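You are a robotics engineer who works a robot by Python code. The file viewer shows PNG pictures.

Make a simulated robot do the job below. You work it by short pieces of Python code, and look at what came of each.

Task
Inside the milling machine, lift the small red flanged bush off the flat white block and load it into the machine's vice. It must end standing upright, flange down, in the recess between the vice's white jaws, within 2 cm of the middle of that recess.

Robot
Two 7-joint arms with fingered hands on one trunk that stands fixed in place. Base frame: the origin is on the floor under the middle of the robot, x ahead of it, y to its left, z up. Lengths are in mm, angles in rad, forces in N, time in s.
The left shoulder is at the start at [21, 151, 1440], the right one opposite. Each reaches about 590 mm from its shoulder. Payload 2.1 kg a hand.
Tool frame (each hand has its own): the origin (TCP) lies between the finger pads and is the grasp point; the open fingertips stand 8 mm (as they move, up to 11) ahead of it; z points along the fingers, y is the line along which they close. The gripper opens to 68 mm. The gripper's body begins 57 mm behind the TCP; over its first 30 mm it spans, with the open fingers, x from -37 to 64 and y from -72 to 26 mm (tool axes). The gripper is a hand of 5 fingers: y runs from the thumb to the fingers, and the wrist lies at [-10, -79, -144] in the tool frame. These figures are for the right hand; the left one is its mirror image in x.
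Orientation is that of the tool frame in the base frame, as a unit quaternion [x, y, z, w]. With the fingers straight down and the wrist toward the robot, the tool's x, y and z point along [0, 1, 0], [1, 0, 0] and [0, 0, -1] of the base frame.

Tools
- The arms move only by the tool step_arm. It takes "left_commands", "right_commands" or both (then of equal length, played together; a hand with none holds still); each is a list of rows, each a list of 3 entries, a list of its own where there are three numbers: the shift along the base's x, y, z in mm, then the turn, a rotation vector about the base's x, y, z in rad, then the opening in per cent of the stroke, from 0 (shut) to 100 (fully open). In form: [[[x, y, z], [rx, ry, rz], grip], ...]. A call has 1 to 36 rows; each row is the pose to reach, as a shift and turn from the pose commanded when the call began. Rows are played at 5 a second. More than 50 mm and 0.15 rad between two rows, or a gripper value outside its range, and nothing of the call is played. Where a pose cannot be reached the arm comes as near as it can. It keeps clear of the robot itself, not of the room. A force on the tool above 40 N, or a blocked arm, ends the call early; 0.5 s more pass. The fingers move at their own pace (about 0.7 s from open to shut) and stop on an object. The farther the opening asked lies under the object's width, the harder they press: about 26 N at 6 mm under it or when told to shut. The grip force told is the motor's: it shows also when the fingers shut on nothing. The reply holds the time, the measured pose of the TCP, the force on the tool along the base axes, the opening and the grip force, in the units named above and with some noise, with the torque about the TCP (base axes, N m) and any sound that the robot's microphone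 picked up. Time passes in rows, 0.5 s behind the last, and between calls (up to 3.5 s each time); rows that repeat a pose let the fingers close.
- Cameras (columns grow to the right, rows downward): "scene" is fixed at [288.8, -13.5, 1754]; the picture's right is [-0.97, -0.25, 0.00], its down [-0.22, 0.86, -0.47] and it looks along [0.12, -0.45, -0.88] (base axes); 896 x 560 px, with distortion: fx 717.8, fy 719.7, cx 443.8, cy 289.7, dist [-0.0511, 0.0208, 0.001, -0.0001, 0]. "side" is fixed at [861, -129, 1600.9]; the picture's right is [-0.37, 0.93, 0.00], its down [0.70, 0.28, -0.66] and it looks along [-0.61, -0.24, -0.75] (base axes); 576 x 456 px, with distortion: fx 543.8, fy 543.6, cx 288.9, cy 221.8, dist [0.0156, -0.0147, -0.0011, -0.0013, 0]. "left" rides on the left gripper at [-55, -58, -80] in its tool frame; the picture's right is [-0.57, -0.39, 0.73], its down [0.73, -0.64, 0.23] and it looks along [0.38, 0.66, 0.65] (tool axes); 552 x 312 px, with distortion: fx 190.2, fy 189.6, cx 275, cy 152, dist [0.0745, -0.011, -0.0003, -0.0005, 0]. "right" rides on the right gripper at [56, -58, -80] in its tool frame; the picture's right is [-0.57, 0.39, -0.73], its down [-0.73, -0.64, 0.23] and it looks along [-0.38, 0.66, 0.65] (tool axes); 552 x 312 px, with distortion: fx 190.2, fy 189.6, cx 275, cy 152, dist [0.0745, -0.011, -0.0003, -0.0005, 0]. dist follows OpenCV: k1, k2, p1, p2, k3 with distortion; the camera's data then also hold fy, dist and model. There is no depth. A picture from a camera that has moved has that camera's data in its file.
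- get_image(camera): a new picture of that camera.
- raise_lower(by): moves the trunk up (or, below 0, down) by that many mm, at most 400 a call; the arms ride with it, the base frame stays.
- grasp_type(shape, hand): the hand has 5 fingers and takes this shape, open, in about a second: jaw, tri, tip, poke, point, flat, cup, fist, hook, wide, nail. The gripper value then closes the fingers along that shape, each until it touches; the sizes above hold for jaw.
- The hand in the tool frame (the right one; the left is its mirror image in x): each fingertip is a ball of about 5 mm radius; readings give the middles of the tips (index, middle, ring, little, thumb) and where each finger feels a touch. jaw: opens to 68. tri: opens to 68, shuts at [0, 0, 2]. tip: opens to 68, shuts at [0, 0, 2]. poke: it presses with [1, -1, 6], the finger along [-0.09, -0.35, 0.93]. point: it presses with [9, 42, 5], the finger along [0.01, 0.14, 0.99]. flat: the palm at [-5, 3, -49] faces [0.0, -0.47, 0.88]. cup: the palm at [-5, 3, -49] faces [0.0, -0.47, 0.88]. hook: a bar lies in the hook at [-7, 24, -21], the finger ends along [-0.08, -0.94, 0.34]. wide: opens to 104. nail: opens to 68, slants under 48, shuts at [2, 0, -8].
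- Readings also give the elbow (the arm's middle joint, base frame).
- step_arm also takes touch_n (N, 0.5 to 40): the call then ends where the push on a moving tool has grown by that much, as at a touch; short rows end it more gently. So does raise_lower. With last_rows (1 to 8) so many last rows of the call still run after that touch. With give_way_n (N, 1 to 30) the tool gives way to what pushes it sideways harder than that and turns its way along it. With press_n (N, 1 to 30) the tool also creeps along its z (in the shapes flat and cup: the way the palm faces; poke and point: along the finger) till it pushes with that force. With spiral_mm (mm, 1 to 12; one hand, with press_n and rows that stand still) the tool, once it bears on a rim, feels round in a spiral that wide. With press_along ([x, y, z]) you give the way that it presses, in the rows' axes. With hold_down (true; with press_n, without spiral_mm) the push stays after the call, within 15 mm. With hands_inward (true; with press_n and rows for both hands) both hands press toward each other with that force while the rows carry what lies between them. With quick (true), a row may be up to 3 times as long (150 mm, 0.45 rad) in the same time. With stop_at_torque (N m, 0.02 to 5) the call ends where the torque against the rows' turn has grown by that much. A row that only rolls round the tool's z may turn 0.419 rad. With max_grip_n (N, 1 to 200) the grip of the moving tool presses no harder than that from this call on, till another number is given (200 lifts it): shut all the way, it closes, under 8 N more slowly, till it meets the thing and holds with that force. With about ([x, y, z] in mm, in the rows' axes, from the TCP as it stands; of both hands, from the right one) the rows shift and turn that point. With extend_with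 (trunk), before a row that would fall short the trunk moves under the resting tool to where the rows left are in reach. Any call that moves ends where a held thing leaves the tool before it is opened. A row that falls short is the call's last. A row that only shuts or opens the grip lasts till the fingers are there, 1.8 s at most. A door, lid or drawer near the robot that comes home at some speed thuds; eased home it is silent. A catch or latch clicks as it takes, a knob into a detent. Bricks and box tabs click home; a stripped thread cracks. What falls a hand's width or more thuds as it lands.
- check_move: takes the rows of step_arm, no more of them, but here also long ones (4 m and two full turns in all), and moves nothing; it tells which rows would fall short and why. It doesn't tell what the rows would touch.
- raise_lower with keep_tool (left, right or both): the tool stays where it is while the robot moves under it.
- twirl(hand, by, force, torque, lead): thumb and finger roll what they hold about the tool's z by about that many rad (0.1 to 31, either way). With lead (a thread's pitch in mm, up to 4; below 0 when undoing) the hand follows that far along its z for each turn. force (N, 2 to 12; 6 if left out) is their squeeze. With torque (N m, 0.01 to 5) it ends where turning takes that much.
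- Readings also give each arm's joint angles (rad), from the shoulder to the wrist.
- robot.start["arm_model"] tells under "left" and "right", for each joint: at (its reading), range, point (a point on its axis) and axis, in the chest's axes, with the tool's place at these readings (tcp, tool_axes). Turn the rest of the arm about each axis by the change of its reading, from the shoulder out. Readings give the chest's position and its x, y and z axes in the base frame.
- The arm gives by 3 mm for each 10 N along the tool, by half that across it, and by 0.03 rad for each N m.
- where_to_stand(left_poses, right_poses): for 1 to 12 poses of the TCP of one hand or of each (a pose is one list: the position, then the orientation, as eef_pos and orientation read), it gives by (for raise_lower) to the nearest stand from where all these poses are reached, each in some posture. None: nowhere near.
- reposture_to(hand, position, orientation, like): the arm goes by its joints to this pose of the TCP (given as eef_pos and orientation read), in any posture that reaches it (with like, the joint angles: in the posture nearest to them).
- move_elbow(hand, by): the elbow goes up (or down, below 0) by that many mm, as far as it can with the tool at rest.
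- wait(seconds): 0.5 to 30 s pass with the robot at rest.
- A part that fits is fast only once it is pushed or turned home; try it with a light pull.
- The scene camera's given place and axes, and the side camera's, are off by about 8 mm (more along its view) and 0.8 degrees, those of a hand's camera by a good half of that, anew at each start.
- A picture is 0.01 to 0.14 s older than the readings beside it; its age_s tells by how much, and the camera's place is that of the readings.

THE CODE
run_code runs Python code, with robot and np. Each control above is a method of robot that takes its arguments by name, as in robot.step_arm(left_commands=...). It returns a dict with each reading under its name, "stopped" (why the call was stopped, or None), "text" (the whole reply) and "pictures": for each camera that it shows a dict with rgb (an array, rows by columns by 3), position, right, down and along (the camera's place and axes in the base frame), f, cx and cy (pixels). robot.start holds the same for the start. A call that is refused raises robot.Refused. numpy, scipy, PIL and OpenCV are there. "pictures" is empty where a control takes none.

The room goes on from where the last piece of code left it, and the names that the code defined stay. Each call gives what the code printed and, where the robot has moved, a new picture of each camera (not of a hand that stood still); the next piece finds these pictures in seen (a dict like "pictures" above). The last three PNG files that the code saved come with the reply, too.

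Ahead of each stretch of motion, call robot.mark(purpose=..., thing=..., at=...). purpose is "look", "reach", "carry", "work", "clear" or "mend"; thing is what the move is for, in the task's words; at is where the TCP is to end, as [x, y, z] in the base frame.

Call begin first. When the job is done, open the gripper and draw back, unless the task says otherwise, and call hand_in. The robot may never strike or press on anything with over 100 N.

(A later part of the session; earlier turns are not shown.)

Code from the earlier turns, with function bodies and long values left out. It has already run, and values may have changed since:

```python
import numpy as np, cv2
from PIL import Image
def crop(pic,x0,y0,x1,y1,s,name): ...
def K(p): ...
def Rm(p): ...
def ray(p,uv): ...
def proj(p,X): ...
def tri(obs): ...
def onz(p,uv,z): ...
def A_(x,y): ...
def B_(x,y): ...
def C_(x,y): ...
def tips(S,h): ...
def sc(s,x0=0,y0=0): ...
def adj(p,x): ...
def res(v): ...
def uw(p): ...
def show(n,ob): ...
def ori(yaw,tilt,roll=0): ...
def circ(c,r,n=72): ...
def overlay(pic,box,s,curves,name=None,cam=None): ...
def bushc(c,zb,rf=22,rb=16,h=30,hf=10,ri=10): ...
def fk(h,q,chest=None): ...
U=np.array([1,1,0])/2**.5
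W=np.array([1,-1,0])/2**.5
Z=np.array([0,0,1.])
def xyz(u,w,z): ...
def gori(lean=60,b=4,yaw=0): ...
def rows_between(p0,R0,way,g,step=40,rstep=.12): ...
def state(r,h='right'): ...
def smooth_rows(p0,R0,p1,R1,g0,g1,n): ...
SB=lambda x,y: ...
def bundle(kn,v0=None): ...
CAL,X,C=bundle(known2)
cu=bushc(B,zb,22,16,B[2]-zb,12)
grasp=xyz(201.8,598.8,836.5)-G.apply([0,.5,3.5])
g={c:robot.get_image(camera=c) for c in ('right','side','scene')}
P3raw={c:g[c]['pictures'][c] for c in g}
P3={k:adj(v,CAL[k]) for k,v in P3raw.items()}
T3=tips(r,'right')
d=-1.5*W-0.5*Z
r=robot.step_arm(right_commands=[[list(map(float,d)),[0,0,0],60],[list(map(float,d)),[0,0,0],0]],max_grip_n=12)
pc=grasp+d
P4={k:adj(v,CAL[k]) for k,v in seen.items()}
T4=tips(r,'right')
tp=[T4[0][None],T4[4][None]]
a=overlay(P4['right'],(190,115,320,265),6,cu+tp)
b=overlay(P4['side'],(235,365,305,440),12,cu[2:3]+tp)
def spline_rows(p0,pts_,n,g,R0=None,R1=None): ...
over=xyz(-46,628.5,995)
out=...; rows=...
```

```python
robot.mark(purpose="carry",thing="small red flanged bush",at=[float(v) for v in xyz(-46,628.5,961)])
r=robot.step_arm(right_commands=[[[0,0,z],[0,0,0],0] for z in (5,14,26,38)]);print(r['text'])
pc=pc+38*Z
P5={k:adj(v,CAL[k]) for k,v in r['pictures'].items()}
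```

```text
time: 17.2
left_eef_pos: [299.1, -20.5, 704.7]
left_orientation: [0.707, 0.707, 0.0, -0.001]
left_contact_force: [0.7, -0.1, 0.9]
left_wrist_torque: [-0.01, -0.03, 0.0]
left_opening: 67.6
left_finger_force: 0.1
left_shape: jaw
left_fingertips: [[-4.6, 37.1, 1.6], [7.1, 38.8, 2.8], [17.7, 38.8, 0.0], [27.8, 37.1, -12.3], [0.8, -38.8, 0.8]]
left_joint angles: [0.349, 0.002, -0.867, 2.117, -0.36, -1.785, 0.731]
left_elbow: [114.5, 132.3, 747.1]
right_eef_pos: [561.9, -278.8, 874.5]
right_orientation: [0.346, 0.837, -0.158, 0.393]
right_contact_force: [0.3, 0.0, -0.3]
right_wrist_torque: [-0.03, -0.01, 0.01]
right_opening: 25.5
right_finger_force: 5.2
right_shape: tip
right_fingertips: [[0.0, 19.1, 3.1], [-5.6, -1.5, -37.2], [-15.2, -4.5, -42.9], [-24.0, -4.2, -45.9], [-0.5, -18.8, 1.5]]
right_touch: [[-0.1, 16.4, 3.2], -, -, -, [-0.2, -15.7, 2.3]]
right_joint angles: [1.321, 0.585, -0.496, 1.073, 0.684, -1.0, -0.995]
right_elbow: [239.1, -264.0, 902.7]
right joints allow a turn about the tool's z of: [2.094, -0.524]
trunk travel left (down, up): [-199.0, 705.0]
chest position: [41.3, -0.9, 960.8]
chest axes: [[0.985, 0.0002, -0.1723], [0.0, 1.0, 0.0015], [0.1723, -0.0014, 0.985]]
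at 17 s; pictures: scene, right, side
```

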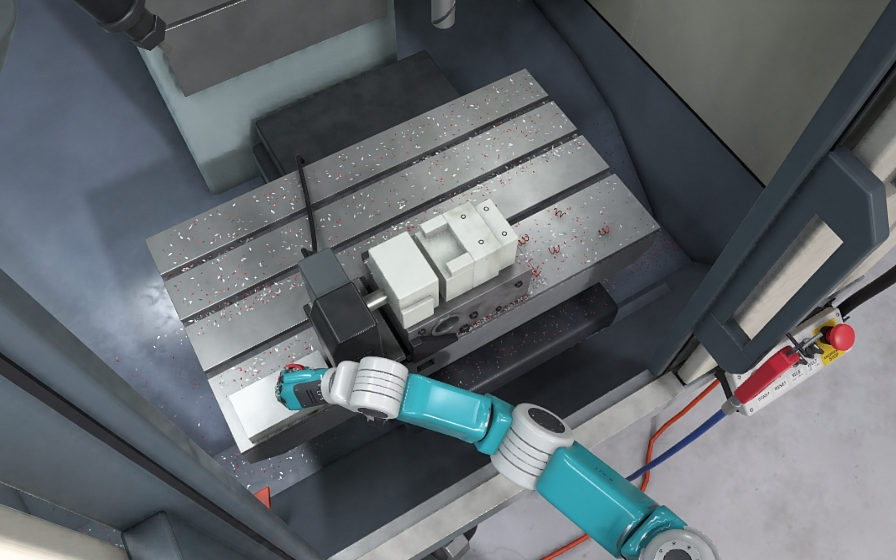

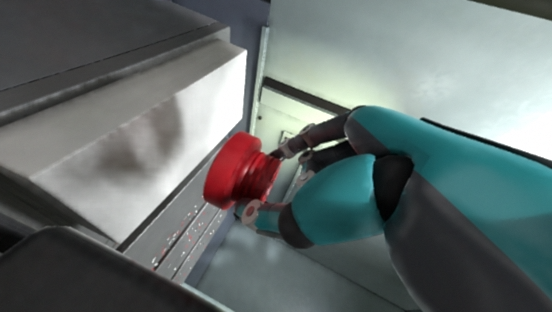

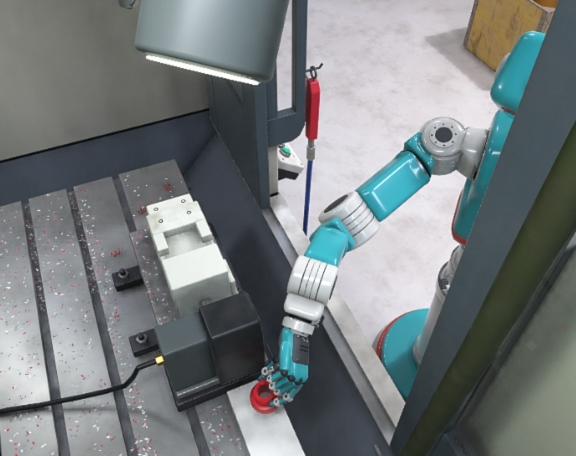

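```python
over=xyz(-45.7,627.4,988)
rows,out=spline_rows(pc,[xyz(201,592,930),xyz(194,590,975),xyz(155,592,1002),xyz(60,608,1006),xyz(-25,624,1000),over],16,0)
for p in out:print(uw(p))
c=robot.check_move(right_commands=rows)['text'];print(c)
if c.startswith('every'):
    robot.mark(purpose="carry",thing="small red flanged bush",at=[float(v) for v in xyz(-45.7,627.4,961)])
    r=robot.step_arm(right_commands=rows);print(r['text']);pc=over.copy()
    print(uw(state(r)[0]))
```

```text
[201.8 594.  886.6]
[201.9 593.2 901.7]
[201.4 592.4 920.7]
[200.  591.5 943.7]
[195.7 590.4 969.2]
[181.7 589.9 989.7]
[ 154.1  592.1 1002.1]
[ 126.7  595.8 1004.2]
[  97.3  601.  1005.4]
[  68.4  606.5 1006. ]
[  41.4  611.4 1005.7]
[  16.1  616.3 1004.5]
[  -6.   620.6 1002.5]
[ -23.9  623.8 1000.2]
[-37.1 626.  994.3]
[-45.7 627.4 988. ]
every row is in reach
right fingertips at the last pose, as now bent (base frame): [[426.0, -464.0, 986.0], [393.0, -460.0, 1016.0], [393.0, -463.0, 1027.0], [394.0, -464.0, 1036.0], [400.0, -489.0, 987.0]]
time: 21.5
left_eef_pos: [299.1, -20.6, 704.7]
left_orientation: [0.707, 0.707, 0.0, -0.001]
left_contact_force: [0.4, 0.0, -0.4]
left_wrist_torque: [0.01, 0.0, 0.0]
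left_opening: 67.6
left_finger_force: 0.0
left_shape: jaw
left_fingertips: [[-4.6, 37.1, 1.6], [7.1, 38.8, 2.8], [17.7, 38.8, 0.0], [27.8, 37.1, -12.3], [0.8, -38.8, 0.8]]
left_joint angles: [0.349, 0.005, -0.864, 2.117, -0.354, -1.784, 0.731]
left_elbow: [112.4, 132.7, 744.9]
right_eef_pos: [411.3, -477.1, 987.9]
right_orientation: [0.346, 0.838, -0.16, 0.39]
right_contact_force: [0.0, 0.1, -0.1]
right_wrist_torque: [0.0, -0.02, 0.0]
right_opening: 26.6
right_finger_force: 4.7
right_shape: tip
right_fingertips: [[0.0, 19.1, 3.1], [-5.6, -0.4, -38.2], [-16.8, -3.1, -43.1], [-24.0, -4.2, -45.9], [1.3, -17.3, 2.6]]
right_touch: [[-0.9, 16.8, 3.7], -, -, -, [1.0, -14.6, 1.8]]
right_joint angles: [1.593, 1.094, -0.215, 0.897, 1.091, -1.461, -1.602]
right_elbow: [165.4, -341.2, 968.2]
right joints allow a turn about the tool's z of: [3.491, -0.349]
trunk travel left (down, up): [-199.0, 705.0]
chest position: [41.5, -2.8, 962.0]
chest axes: [[0.9852, 0.0004, -0.1715], [0.0, 1.0, 0.0025], [0.1715, -0.0024, 0.9852]]
[-46.5 628.2 987.9]
at 22 s; pictures: scene, right, side
```

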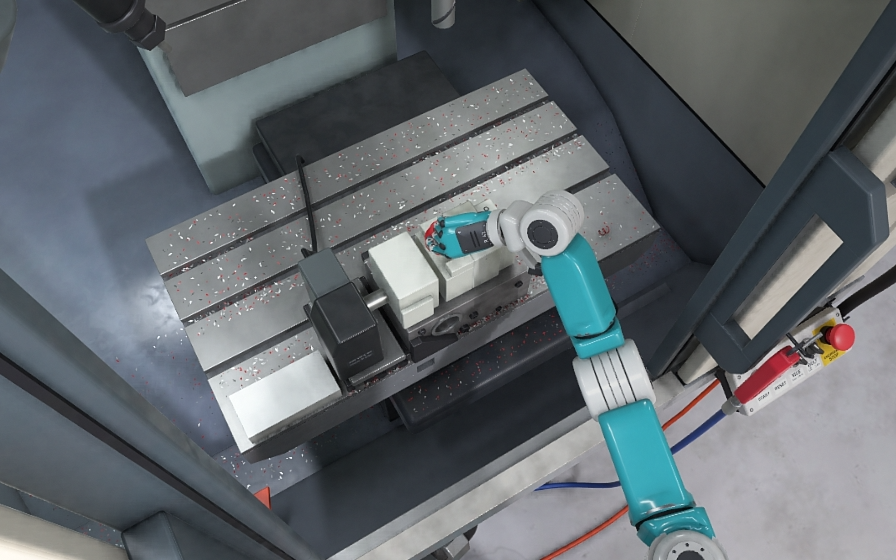

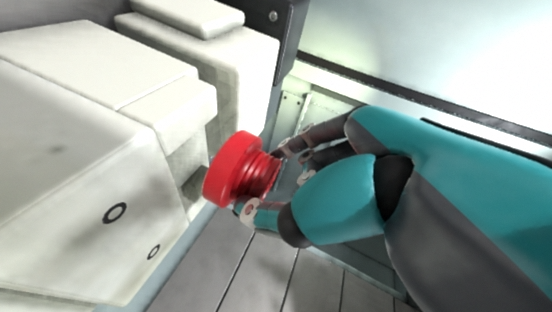

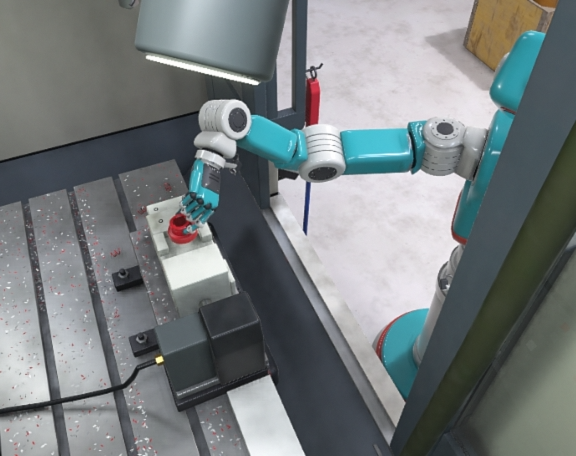

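```python
r6=r;P6raw=dict(seen);P6={k:adj(v,CAL[k]) for k,v in seen.items()}
p6,R6_=state(r);bc=p6+xyz(-.3,3.4,-23.9);print(uw(bc))
cu6=bushc(bc,bc[2],21.8,15.8,28,12)
vp=[X[n][None] for n in X if n.startswith(('ear','screw','mj'))]
T6=tips(r,'right');tp=[T6[0][None],T6[4][None]]
overlay(P6['right'],(60,20,330,290),5,cu6+vp+tp,'a6.png')
a=overlay(P6['side'],(150,195,220,265),12,cu6+vp+tp);b=overlay(P6['scene'],(405,200,475,270),12,cu6+vp+tp)
a2=overlay(P6['side'],(150,195,220,265),12,[]);b2=overlay(P6['scene'],(405,200,475,270),12,[])
Image.fromarray(np.vstack([np.hstack([a,b]),np.hstack([a2,b2])])).save('b6.png')
```

```text
[-46.8 631.6 964. ]
at 22 s; pictures: a6.png, b6.png
```

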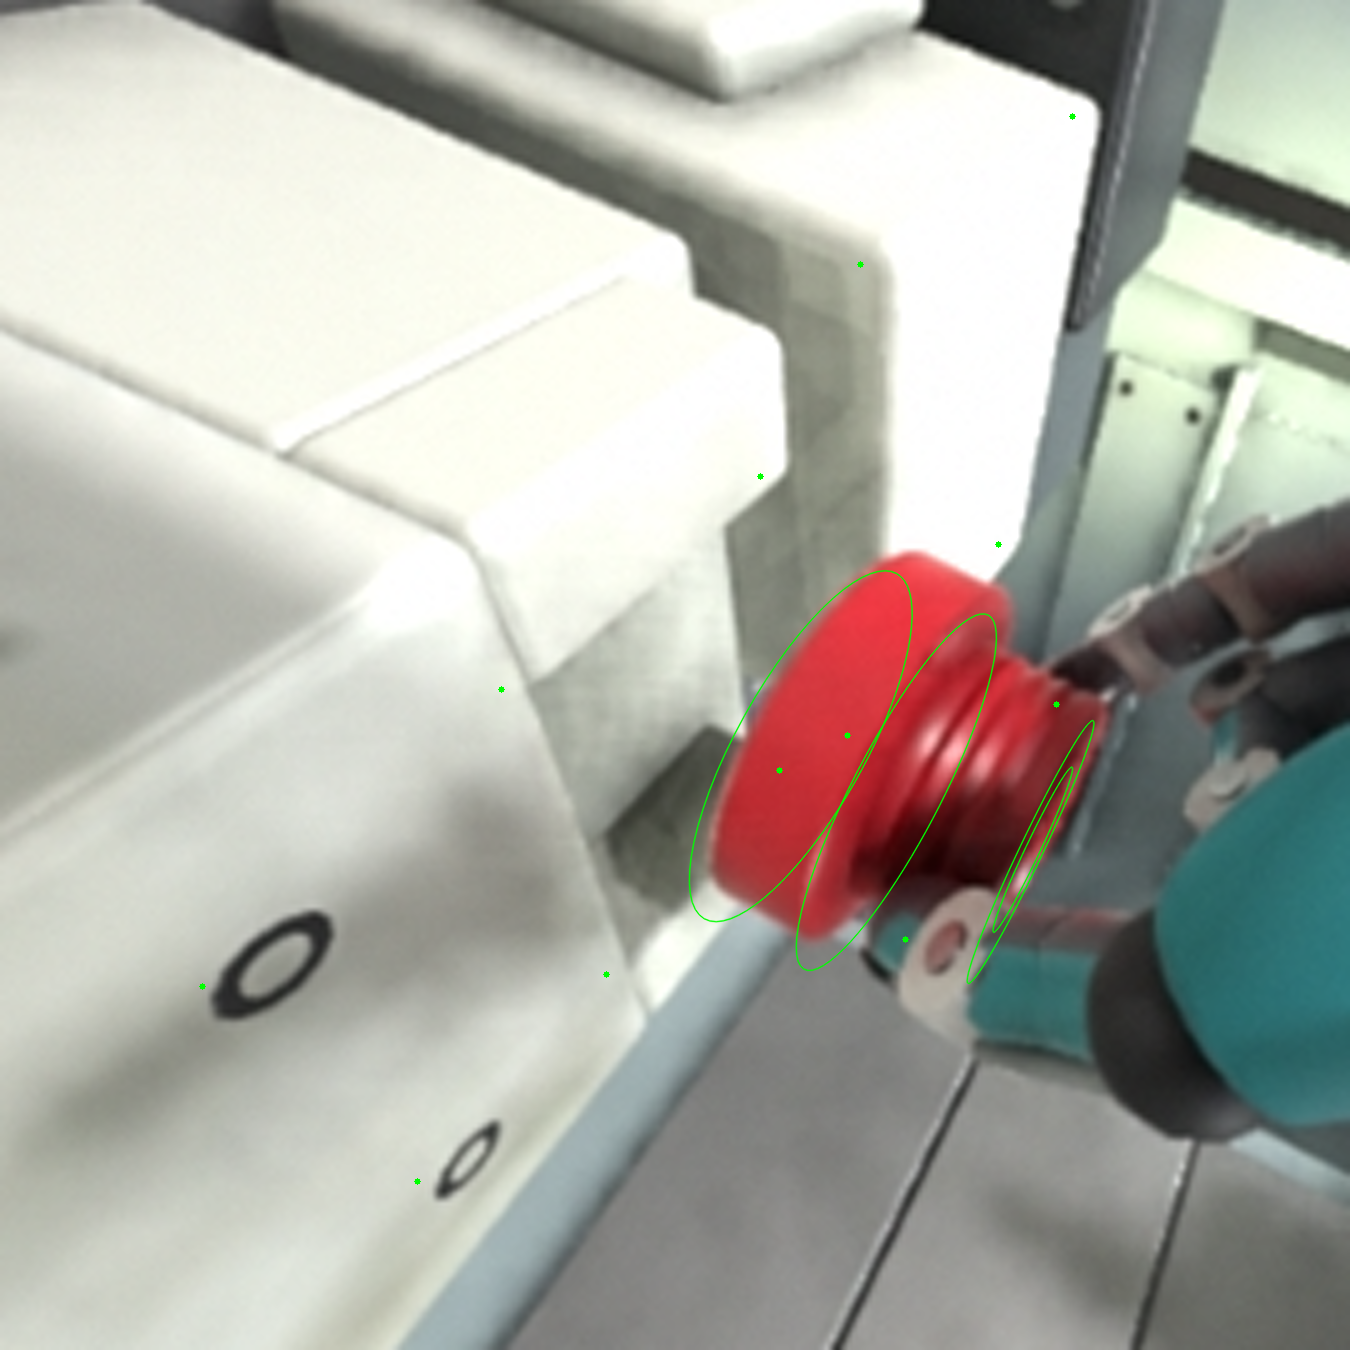

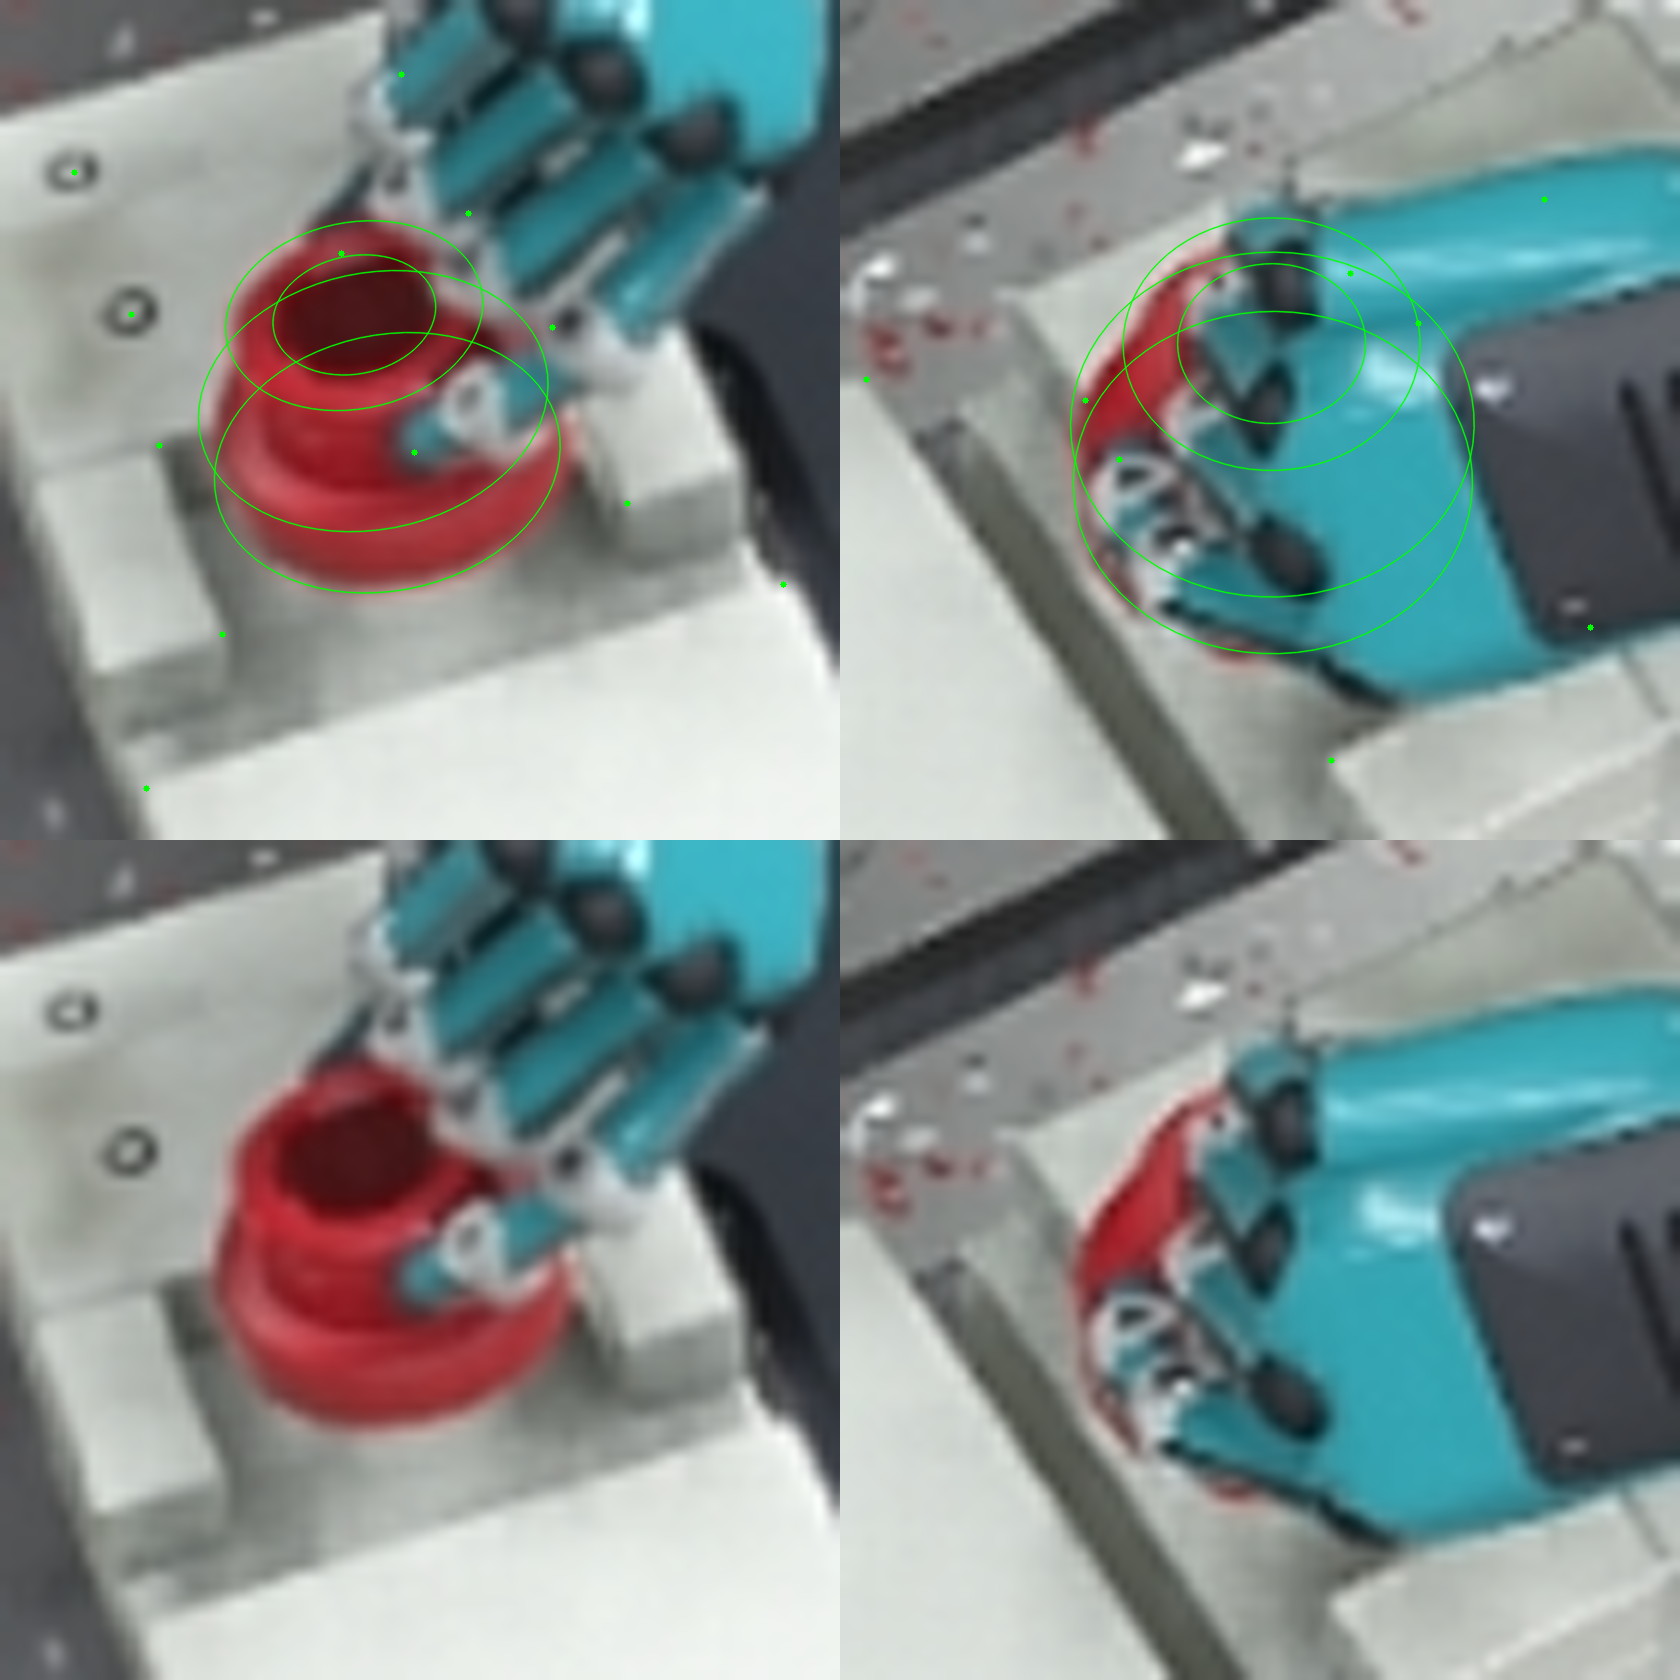

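```python
robot.mark(purpose="carry",thing="small red flanged bush",at=[float(v) for v in xyz(-45.7,627.4,961)])
zs=[-5,-10,-15,-19,-22,-24,-25.5,-27,-28.2,-29.4,-30.6,-31.8]
rows=[[[float(v) for v in (0.5*U+0.3*W)*min(1,(i+1)/2)+z*Z],[0,0,0],0] for i,z in enumerate(zs)]
r=robot.step_arm(right_commands=rows,touch_n=2.5);print(r['text'])
print(uw(state(r)[0]))
```

```text
time: 23.9
left_eef_pos: [298.9, -20.4, 704.9]
left_orientation: [0.707, 0.707, 0.0, -0.001]
left_contact_force: [0.5, 0.4, -0.2]
left_wrist_torque: [-0.01, 0.0, 0.0]
left_opening: 67.6
left_finger_force: 0.2
left_shape: jaw
left_fingertips: [[-4.6, 37.1, 1.6], [7.1, 38.8, 2.8], [17.7, 38.8, 0.0], [27.8, 37.1, -12.3], [0.8, -38.8, 0.8]]
left_joint angles: [0.353, 0.002, -0.862, 2.108, -0.354, -1.782, 0.731]
left_elbow: [113.5, 131.9, 747.5]
right_eef_pos: [410.3, -473.3, 963.1]
right_orientation: [0.345, 0.839, -0.16, 0.39]
right_contact_force: [-3.8, 2.9, 1.3]
right_wrist_torque: [-0.01, -0.01, 0.03]
right_opening: 21.2
right_finger_force: 4.9
right_shape: tip
right_fingertips: [[0.1, 14.8, 1.7], [-6.2, -2.2, -36.5], [-16.1, -2.6, -41.2], [-24.3, -3.6, -45.2], [1.6, -12.2, 0.4]]
right_touch: [[-0.8, 12.7, 3.3], -, -, -, [-0.6, -10.8, 4.3]]
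right_joint angles: [1.351, 1.141, -0.12, 1.021, 1.18, -1.388, -1.555]
right_elbow: [154.2, -346.0, 944.8]
right joints allow a turn about the tool's z of: [3.665, -0.524]
trunk travel left (down, up): [-200.0, 703.0]
chest position: [40.6, -1.5, 960.9]
chest axes: [[0.9855, 0.0001, -0.1699], [0.0001, 1.0, 0.0011], [0.1699, -0.0011, 0.9855]]
stopped in row 10 (right hand): the force on the tool changed by as much as was asked; the commanded pose now lies on the row's line, as far along as the tool got
[-44.5 624.8 963.1]
at 24 s; pictures: scene, right, side
```

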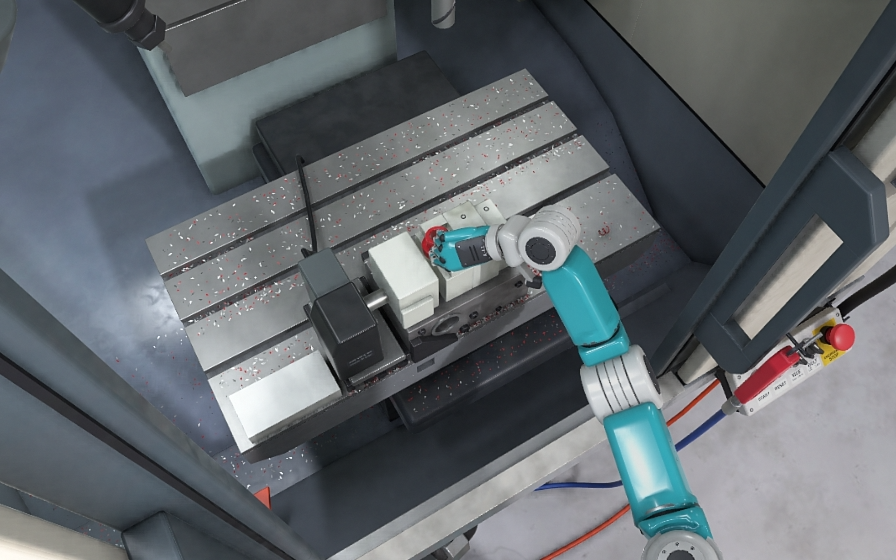

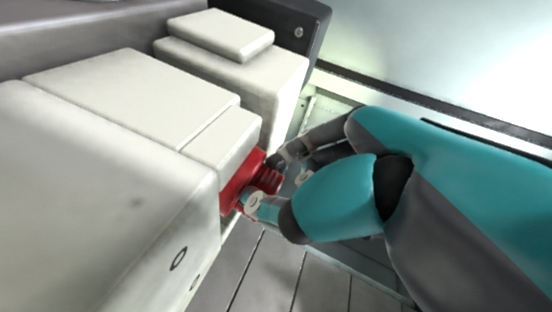

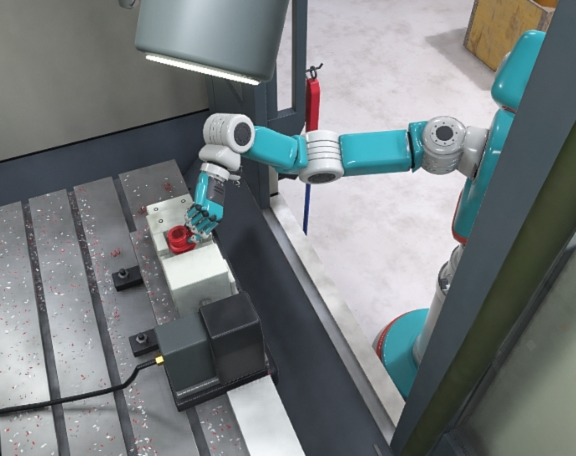

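```python
r7=r;P7raw=dict(seen);P7={k:adj(v,CAL[k]) for k,v in seen.items()}
bc=xyz(-46,635.5,939)
cu7=bushc(bc,bc[2],21.8,15.8,28,12)
T7=tips(r,'right');tp=[T7[0][None],T7[4][None]];print([uw(t) for t in T7])
a=overlay(P7['right'],(190,110,320,250),6,cu7+vp+tp);b=overlay(P7['right'],(190,110,320,250),6,[])
Image.fromarray(np.hstack([a,b])).save('a7.png')
a=overlay(P7['side'],(150,200,220,270),12,cu7+vp+tp);b=overlay(P7['scene'],(405,205,475,275),12,cu7+vp+tp)
a2=overlay(P7['side'],(150,200,220,270),12,[]);b2=overlay(P7['scene'],(405,205,475,275),12,[])
Image.fromarray(np.vstack([np.hstack([a,b]),np.hstack([a2,b2])])).save('b7.png')
```

```text
[array([-29.7, 626. , 961.9]), array([-46.9, 600.9, 991.4]), array([ -47.3,  603.7, 1002. ]), array([ -48.3,  605.9, 1010.8]), array([-56.8, 624.1, 961.6])]
at 24 s; pictures: a7.png, b7.png
```

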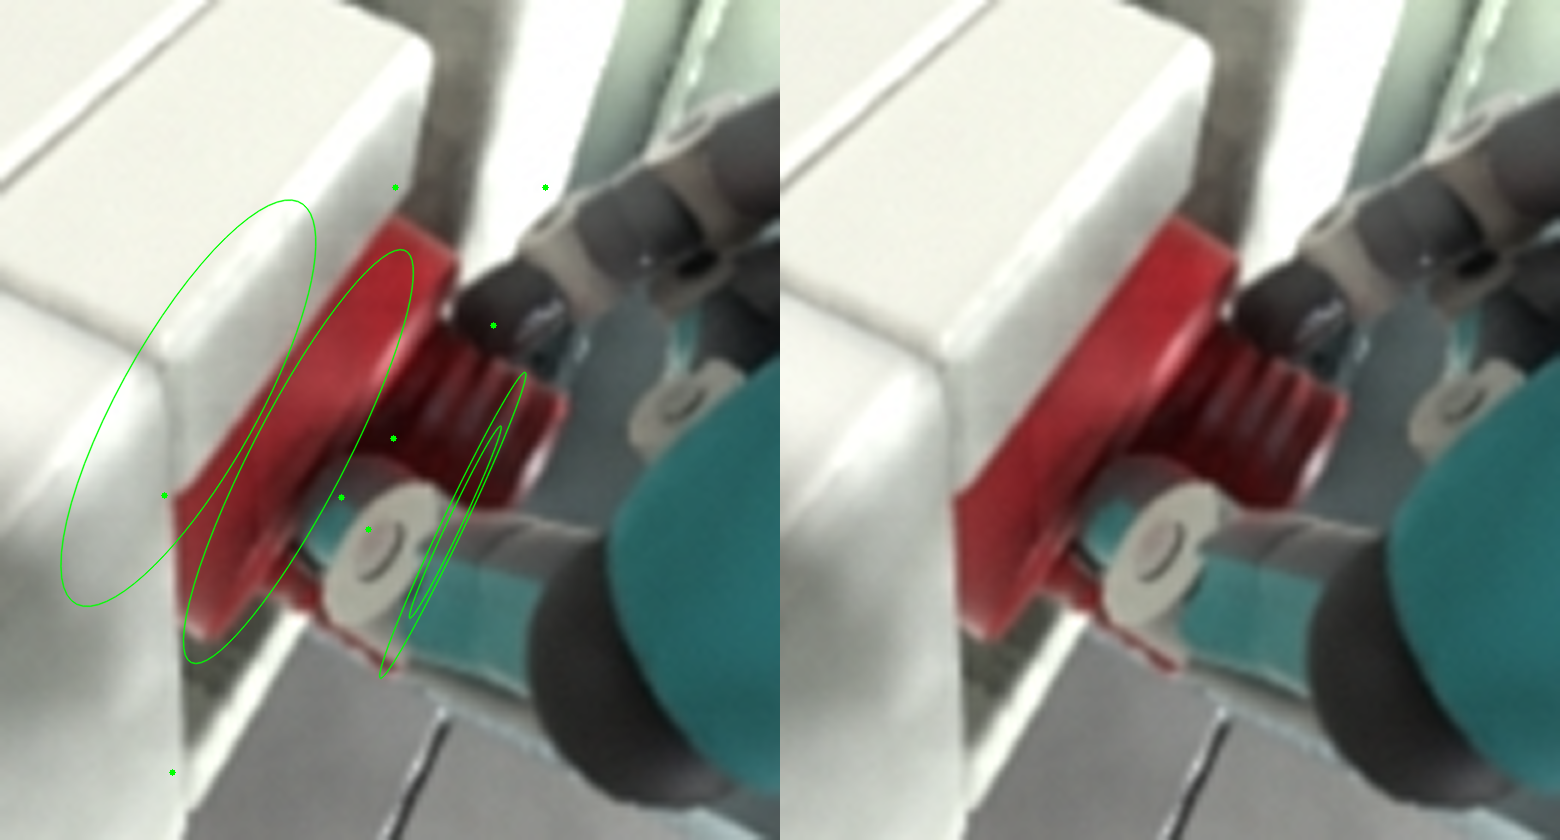

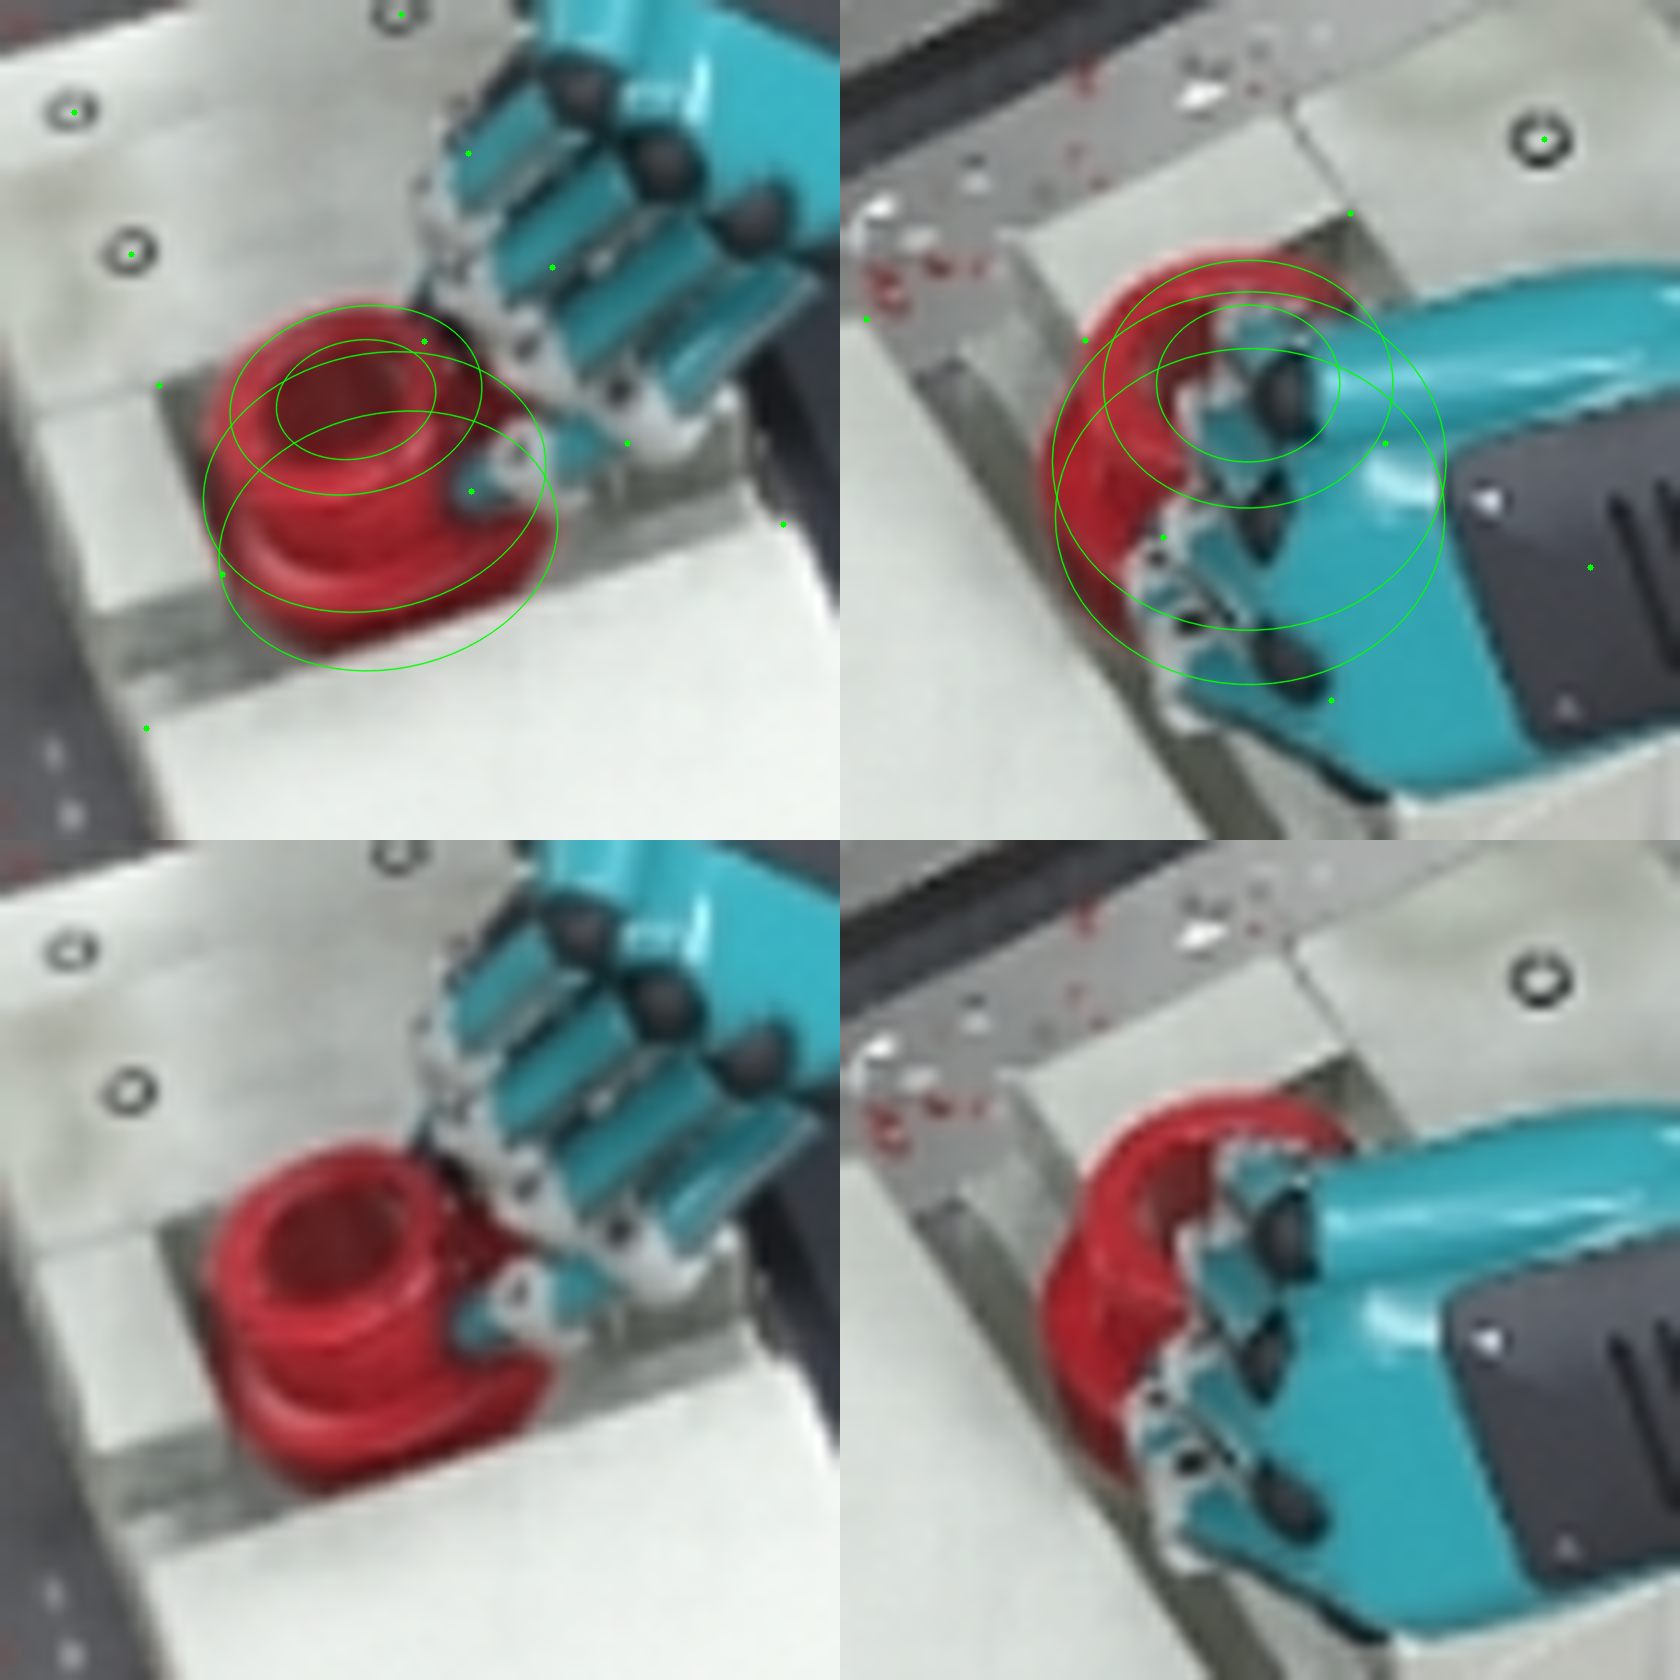

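```python
robot.mark(purpose="clear",thing="small red flanged bush",at=[float(v) for v in state(r)[0]])
r=robot.step_arm(right_commands=[[[0,0,0],[0,0,0],48],[[0,0,1],[0,0,0],72]]);print(r['text'])
print(uw(state(r)[0]))
P8={k:adj(v,CAL[k]) for k,v in r['pictures'].items()}
```

```text
time: 26.0
left_eef_pos: [299.1, -20.6, 704.8]
left_orientation: [0.707, 0.707, 0.0, -0.001]
left_contact_force: [0.2, 0.0, -1.2]
left_wrist_torque: [0.0, 0.04, -0.01]
left_opening: 67.6
left_finger_force: 0.0
left_shape: jaw
left_fingertips: [[-4.6, 37.1, 1.6], [7.1, 38.8, 2.8], [17.7, 38.8, 0.0], [27.8, 37.1, -12.3], [0.8, -38.8, 0.8]]
left_joint angles: [0.349, 0.005, -0.864, 2.117, -0.354, -1.784, 0.731]
left_elbow: [113.1, 133.7, 746.6]
right_eef_pos: [410.9, -475.7, 964.0]
right_orientation: [0.346, 0.838, -0.16, 0.39]
right_contact_force: [-0.1, -0.1, 0.2]
right_wrist_torque: [0.01, 0.01, 0.0]
right_opening: 48.6
right_finger_force: 0.1
right_shape: tip
right_fingertips: [[0.5, 29.8, 2.6], [-6.2, -2.4, -30.7], [-15.3, -3.8, -36.6], [-24.2, -5.1, -40.9], [0.1, -30.1, 2.7]]
right_joint angles: [1.365, 1.138, -0.126, 1.007, 1.175, -1.389, -1.564]
right_elbow: [156.8, -346.2, 944.5]
right joints allow a turn about the tool's z of: [3.665, -0.524]
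trunk travel left (down, up): [-200.0, 703.0]
chest position: [42.5, -1.4, 962.1]
chest axes: [[0.9852, 0.0004, -0.1715], [0.0, 1.0, 0.0025], [0.1715, -0.0024, 0.9852]]
[-45.8 626.9 964. ]
at 26 s; pictures: scene, right, side
```

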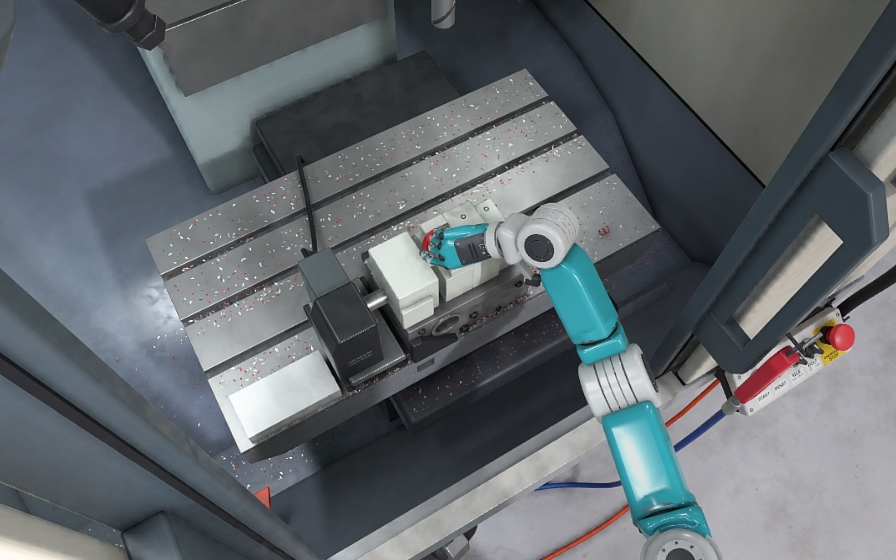

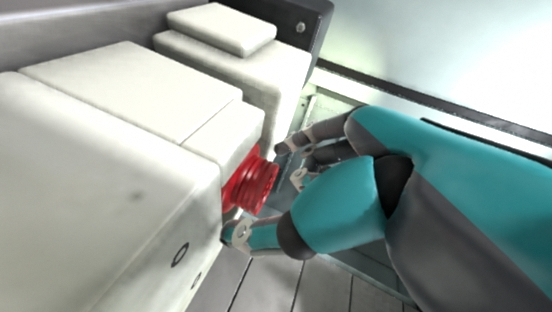

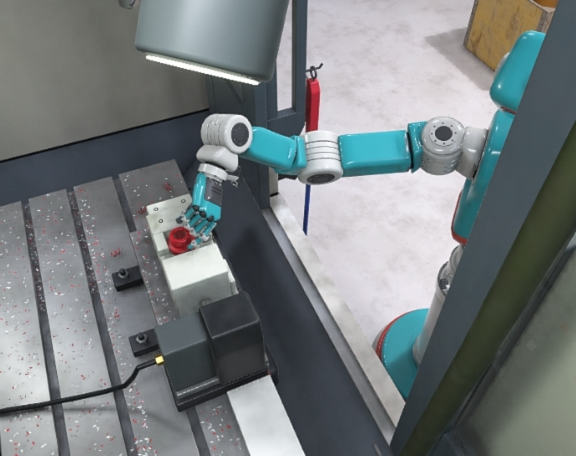

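```python
P8={k:adj(robot.get_image(camera=k)['pictures'][k],CAL[k]) for k in ('right','side','scene')}
T8=tips(r,'right');tp=[T8[0][None],T8[4][None]];print([uw(t) for t in T8])
a=overlay(P8['right'],(190,110,320,250),6,cu7+vp+tp);b=overlay(P8['right'],(190,110,320,250),6,[])
Image.fromarray(np.hstack([a,b])).save('a8.png')
a=overlay(P8['side'],(150,200,220,270),12,cu7+vp+tp);b=overlay(P8['scene'],(405,205,475,275),12,cu7+vp+tp)
Image.fromarray(np.hstack([a,b])).save('b8.png')
```

```text
[array([-16. , 628.5, 962. ]), array([-48.3, 607.5, 988.5]), array([-49.7, 608.8, 999.3]), array([ -51. ,  611.3, 1008.9]), array([-75.9, 629. , 962.1])]
at 26 s; pictures: a8.png, b8.png
```

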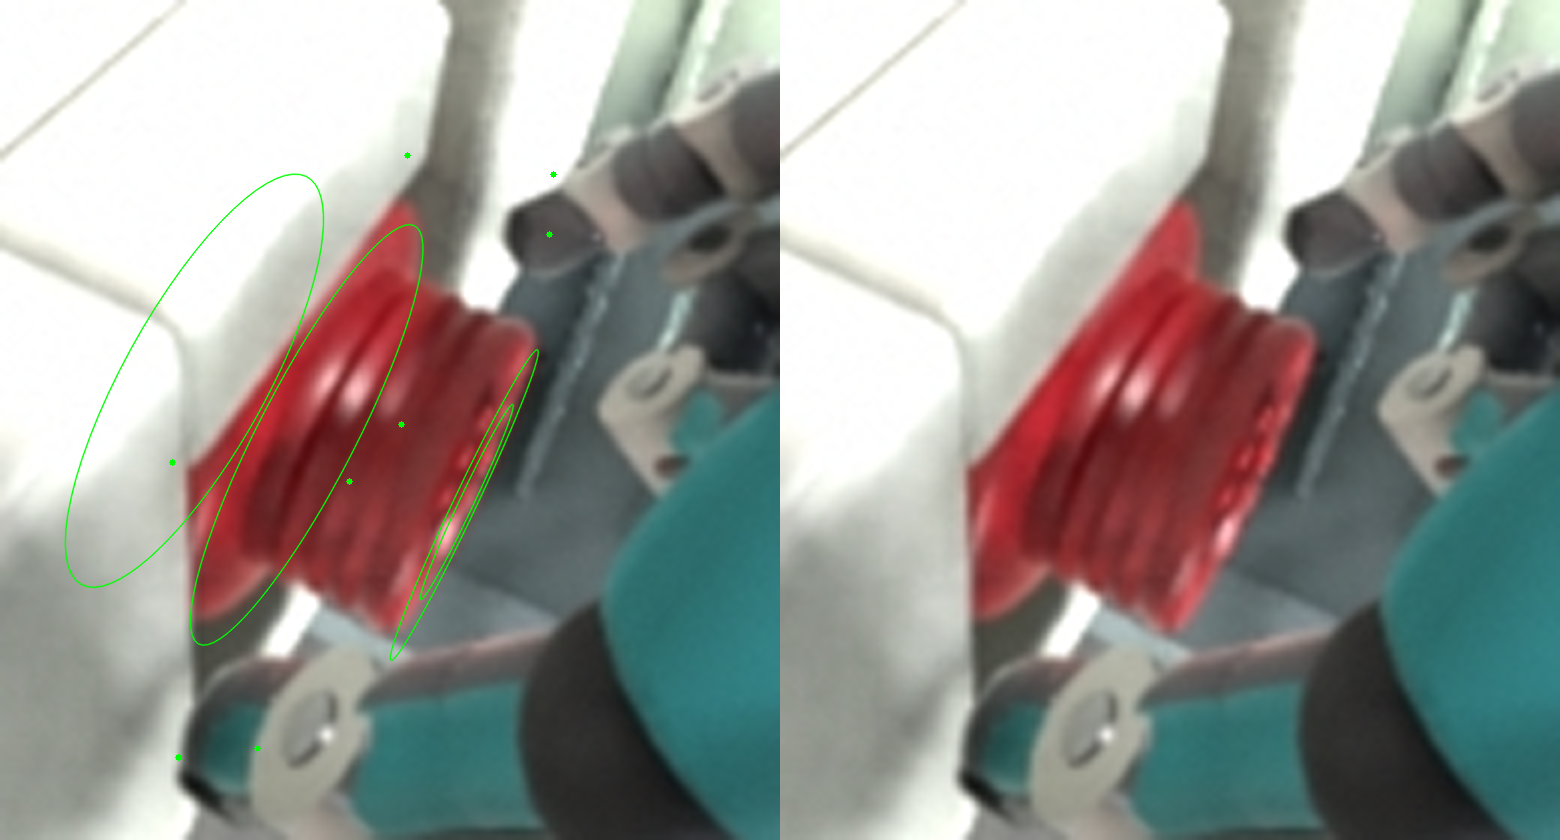

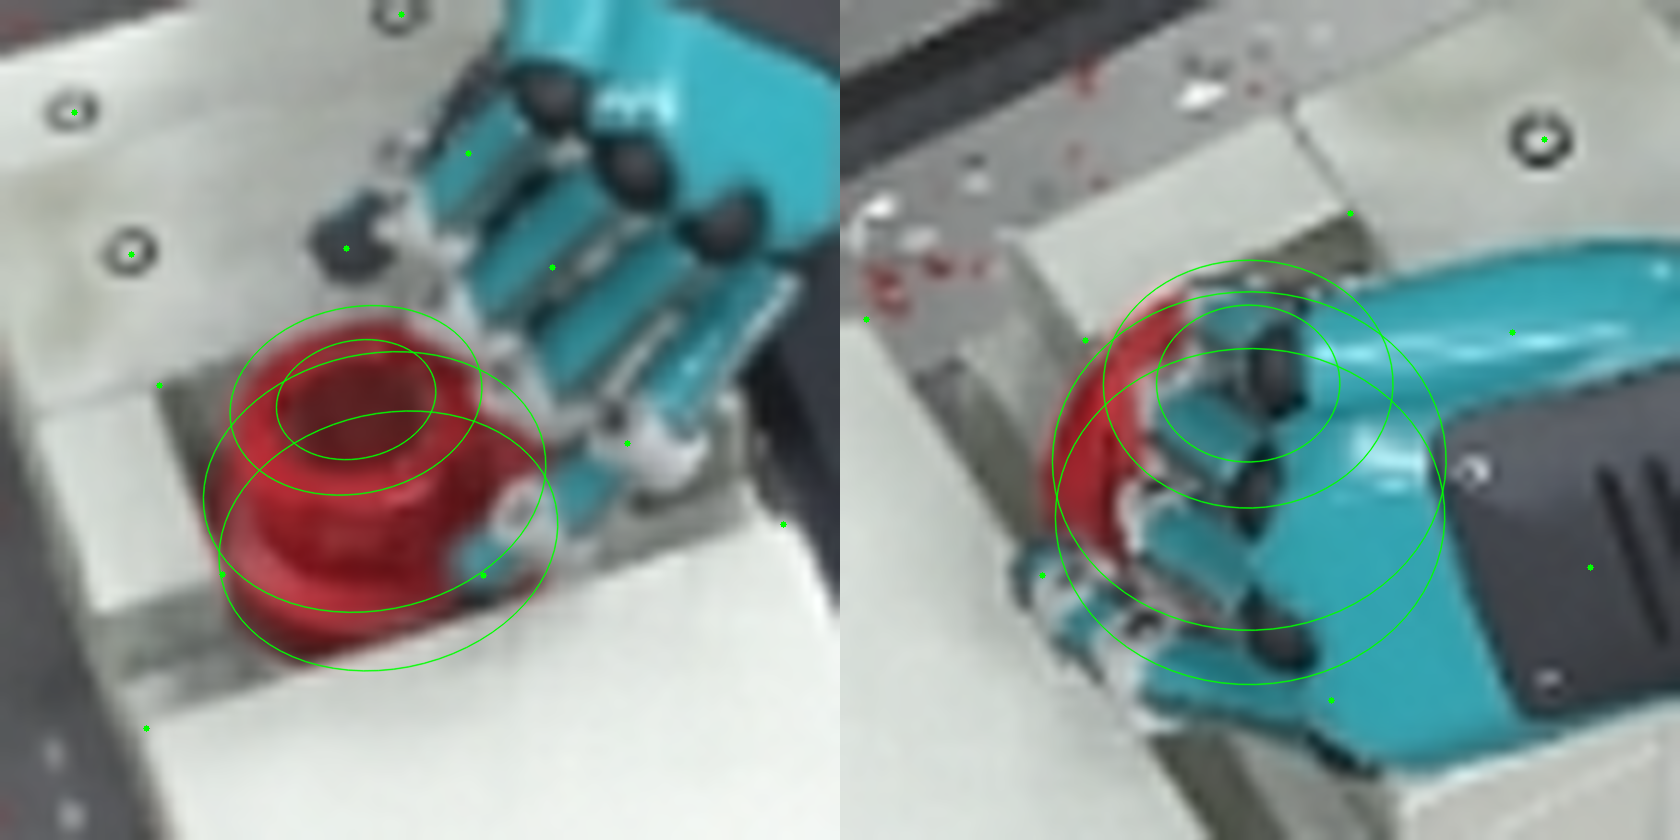

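```python
p0,_=state(r)
end=xyz(30,500,1010)
rows,out=spline_rows(p0,[xyz(-45.8,615,982),xyz(-35,580,1002),end],8,100)
for i,row in enumerate(rows): row[2]=float(min(100,74+5*i))
c=robot.check_move(right_commands=rows)['text'];print(c)
if c.startswith('every'):
    robot.mark(purpose="clear",thing="small red flanged bush",at=[float(v) for v in end])
    r=robot.step_arm(right_commands=rows);print(r['text'])
P9={k:adj(robot.get_image(camera=k)['pictures'][k],CAL[k]) for k in ('right','side','scene')}
bc=xyz(-45,635,937.5);cu9=bushc(bc,bc[2],21.8,15.8,28,12)
a=overlay(P9['side'],(150,200,220,270),12,cu9+vp);b=overlay(P9['scene'],(405,205,475,275),12,cu9+vp)
a2=overlay(P9['side'],(150,200,220,270),12,[]);b2=overlay(P9['scene'],(405,205,475,275),12,[])
Image.fromarray(np.vstack([np.hstack([a,b]),np.hstack([a2,b2])])).save('b9.png')
```

```text
every row is in reach
right fingertips at the last pose, as now bent (base frame): [[398.0, -313.0, 1007.0], [360.0, -319.0, 1034.0], [360.0, -322.0, 1045.0], [361.0, -324.0, 1054.0], [356.0, -354.0, 1008.0]]
time: 28.0
left_eef_pos: [299.1, -20.6, 704.8]
left_orientation: [0.707, 0.707, 0.0, -0.001]
left_contact_force: [0.2, -0.1, -0.8]
left_wrist_torque: [-0.02, 0.01, 0.0]
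left_opening: 67.6
left_finger_force: 0.1
left_shape: jaw
left_fingertips: [[-4.6, 37.1, 1.6], [7.1, 38.8, 2.8], [17.7, 38.8, 0.0], [27.8, 37.1, -12.3], [0.8, -38.8, 0.8]]
left_joint angles: [0.349, 0.003, -0.864, 2.115, -0.356, -1.784, 0.731]
left_elbow: [110.2, 129.1, 747.9]
right_eef_pos: [374.4, -329.9, 1008.2]
right_orientation: [0.346, 0.838, -0.16, 0.39]
right_contact_force: [0.1, 0.3, 0.3]
right_wrist_torque: [0.03, -0.05, -0.04]
right_opening: 63.9
right_finger_force: 0.0
right_shape: tip
right_fingertips: [[-0.3, 37.8, 2.0], [-6.2, -2.4, -30.7], [-15.3, -3.8, -36.6], [-24.2, -5.1, -40.9], [-0.1, -38.4, 1.3]]
right_joint angles: [1.21, 1.194, -0.075, 1.883, 1.187, -1.627, -0.782]
right_elbow: [140.5, -355.3, 940.3]
right joints allow a turn about the tool's z of: [5.061, -2.793]
trunk travel left (down, up): [-200.0, 703.0]
chest position: [42.3, -0.9, 962.1]
chest axes: [[0.9852, 0.0003, -0.1713], [0.0, 1.0, 0.002], [0.1713, -0.002, 0.9852]]
at 28 s; pictures: scene, right, side, b9.png
```

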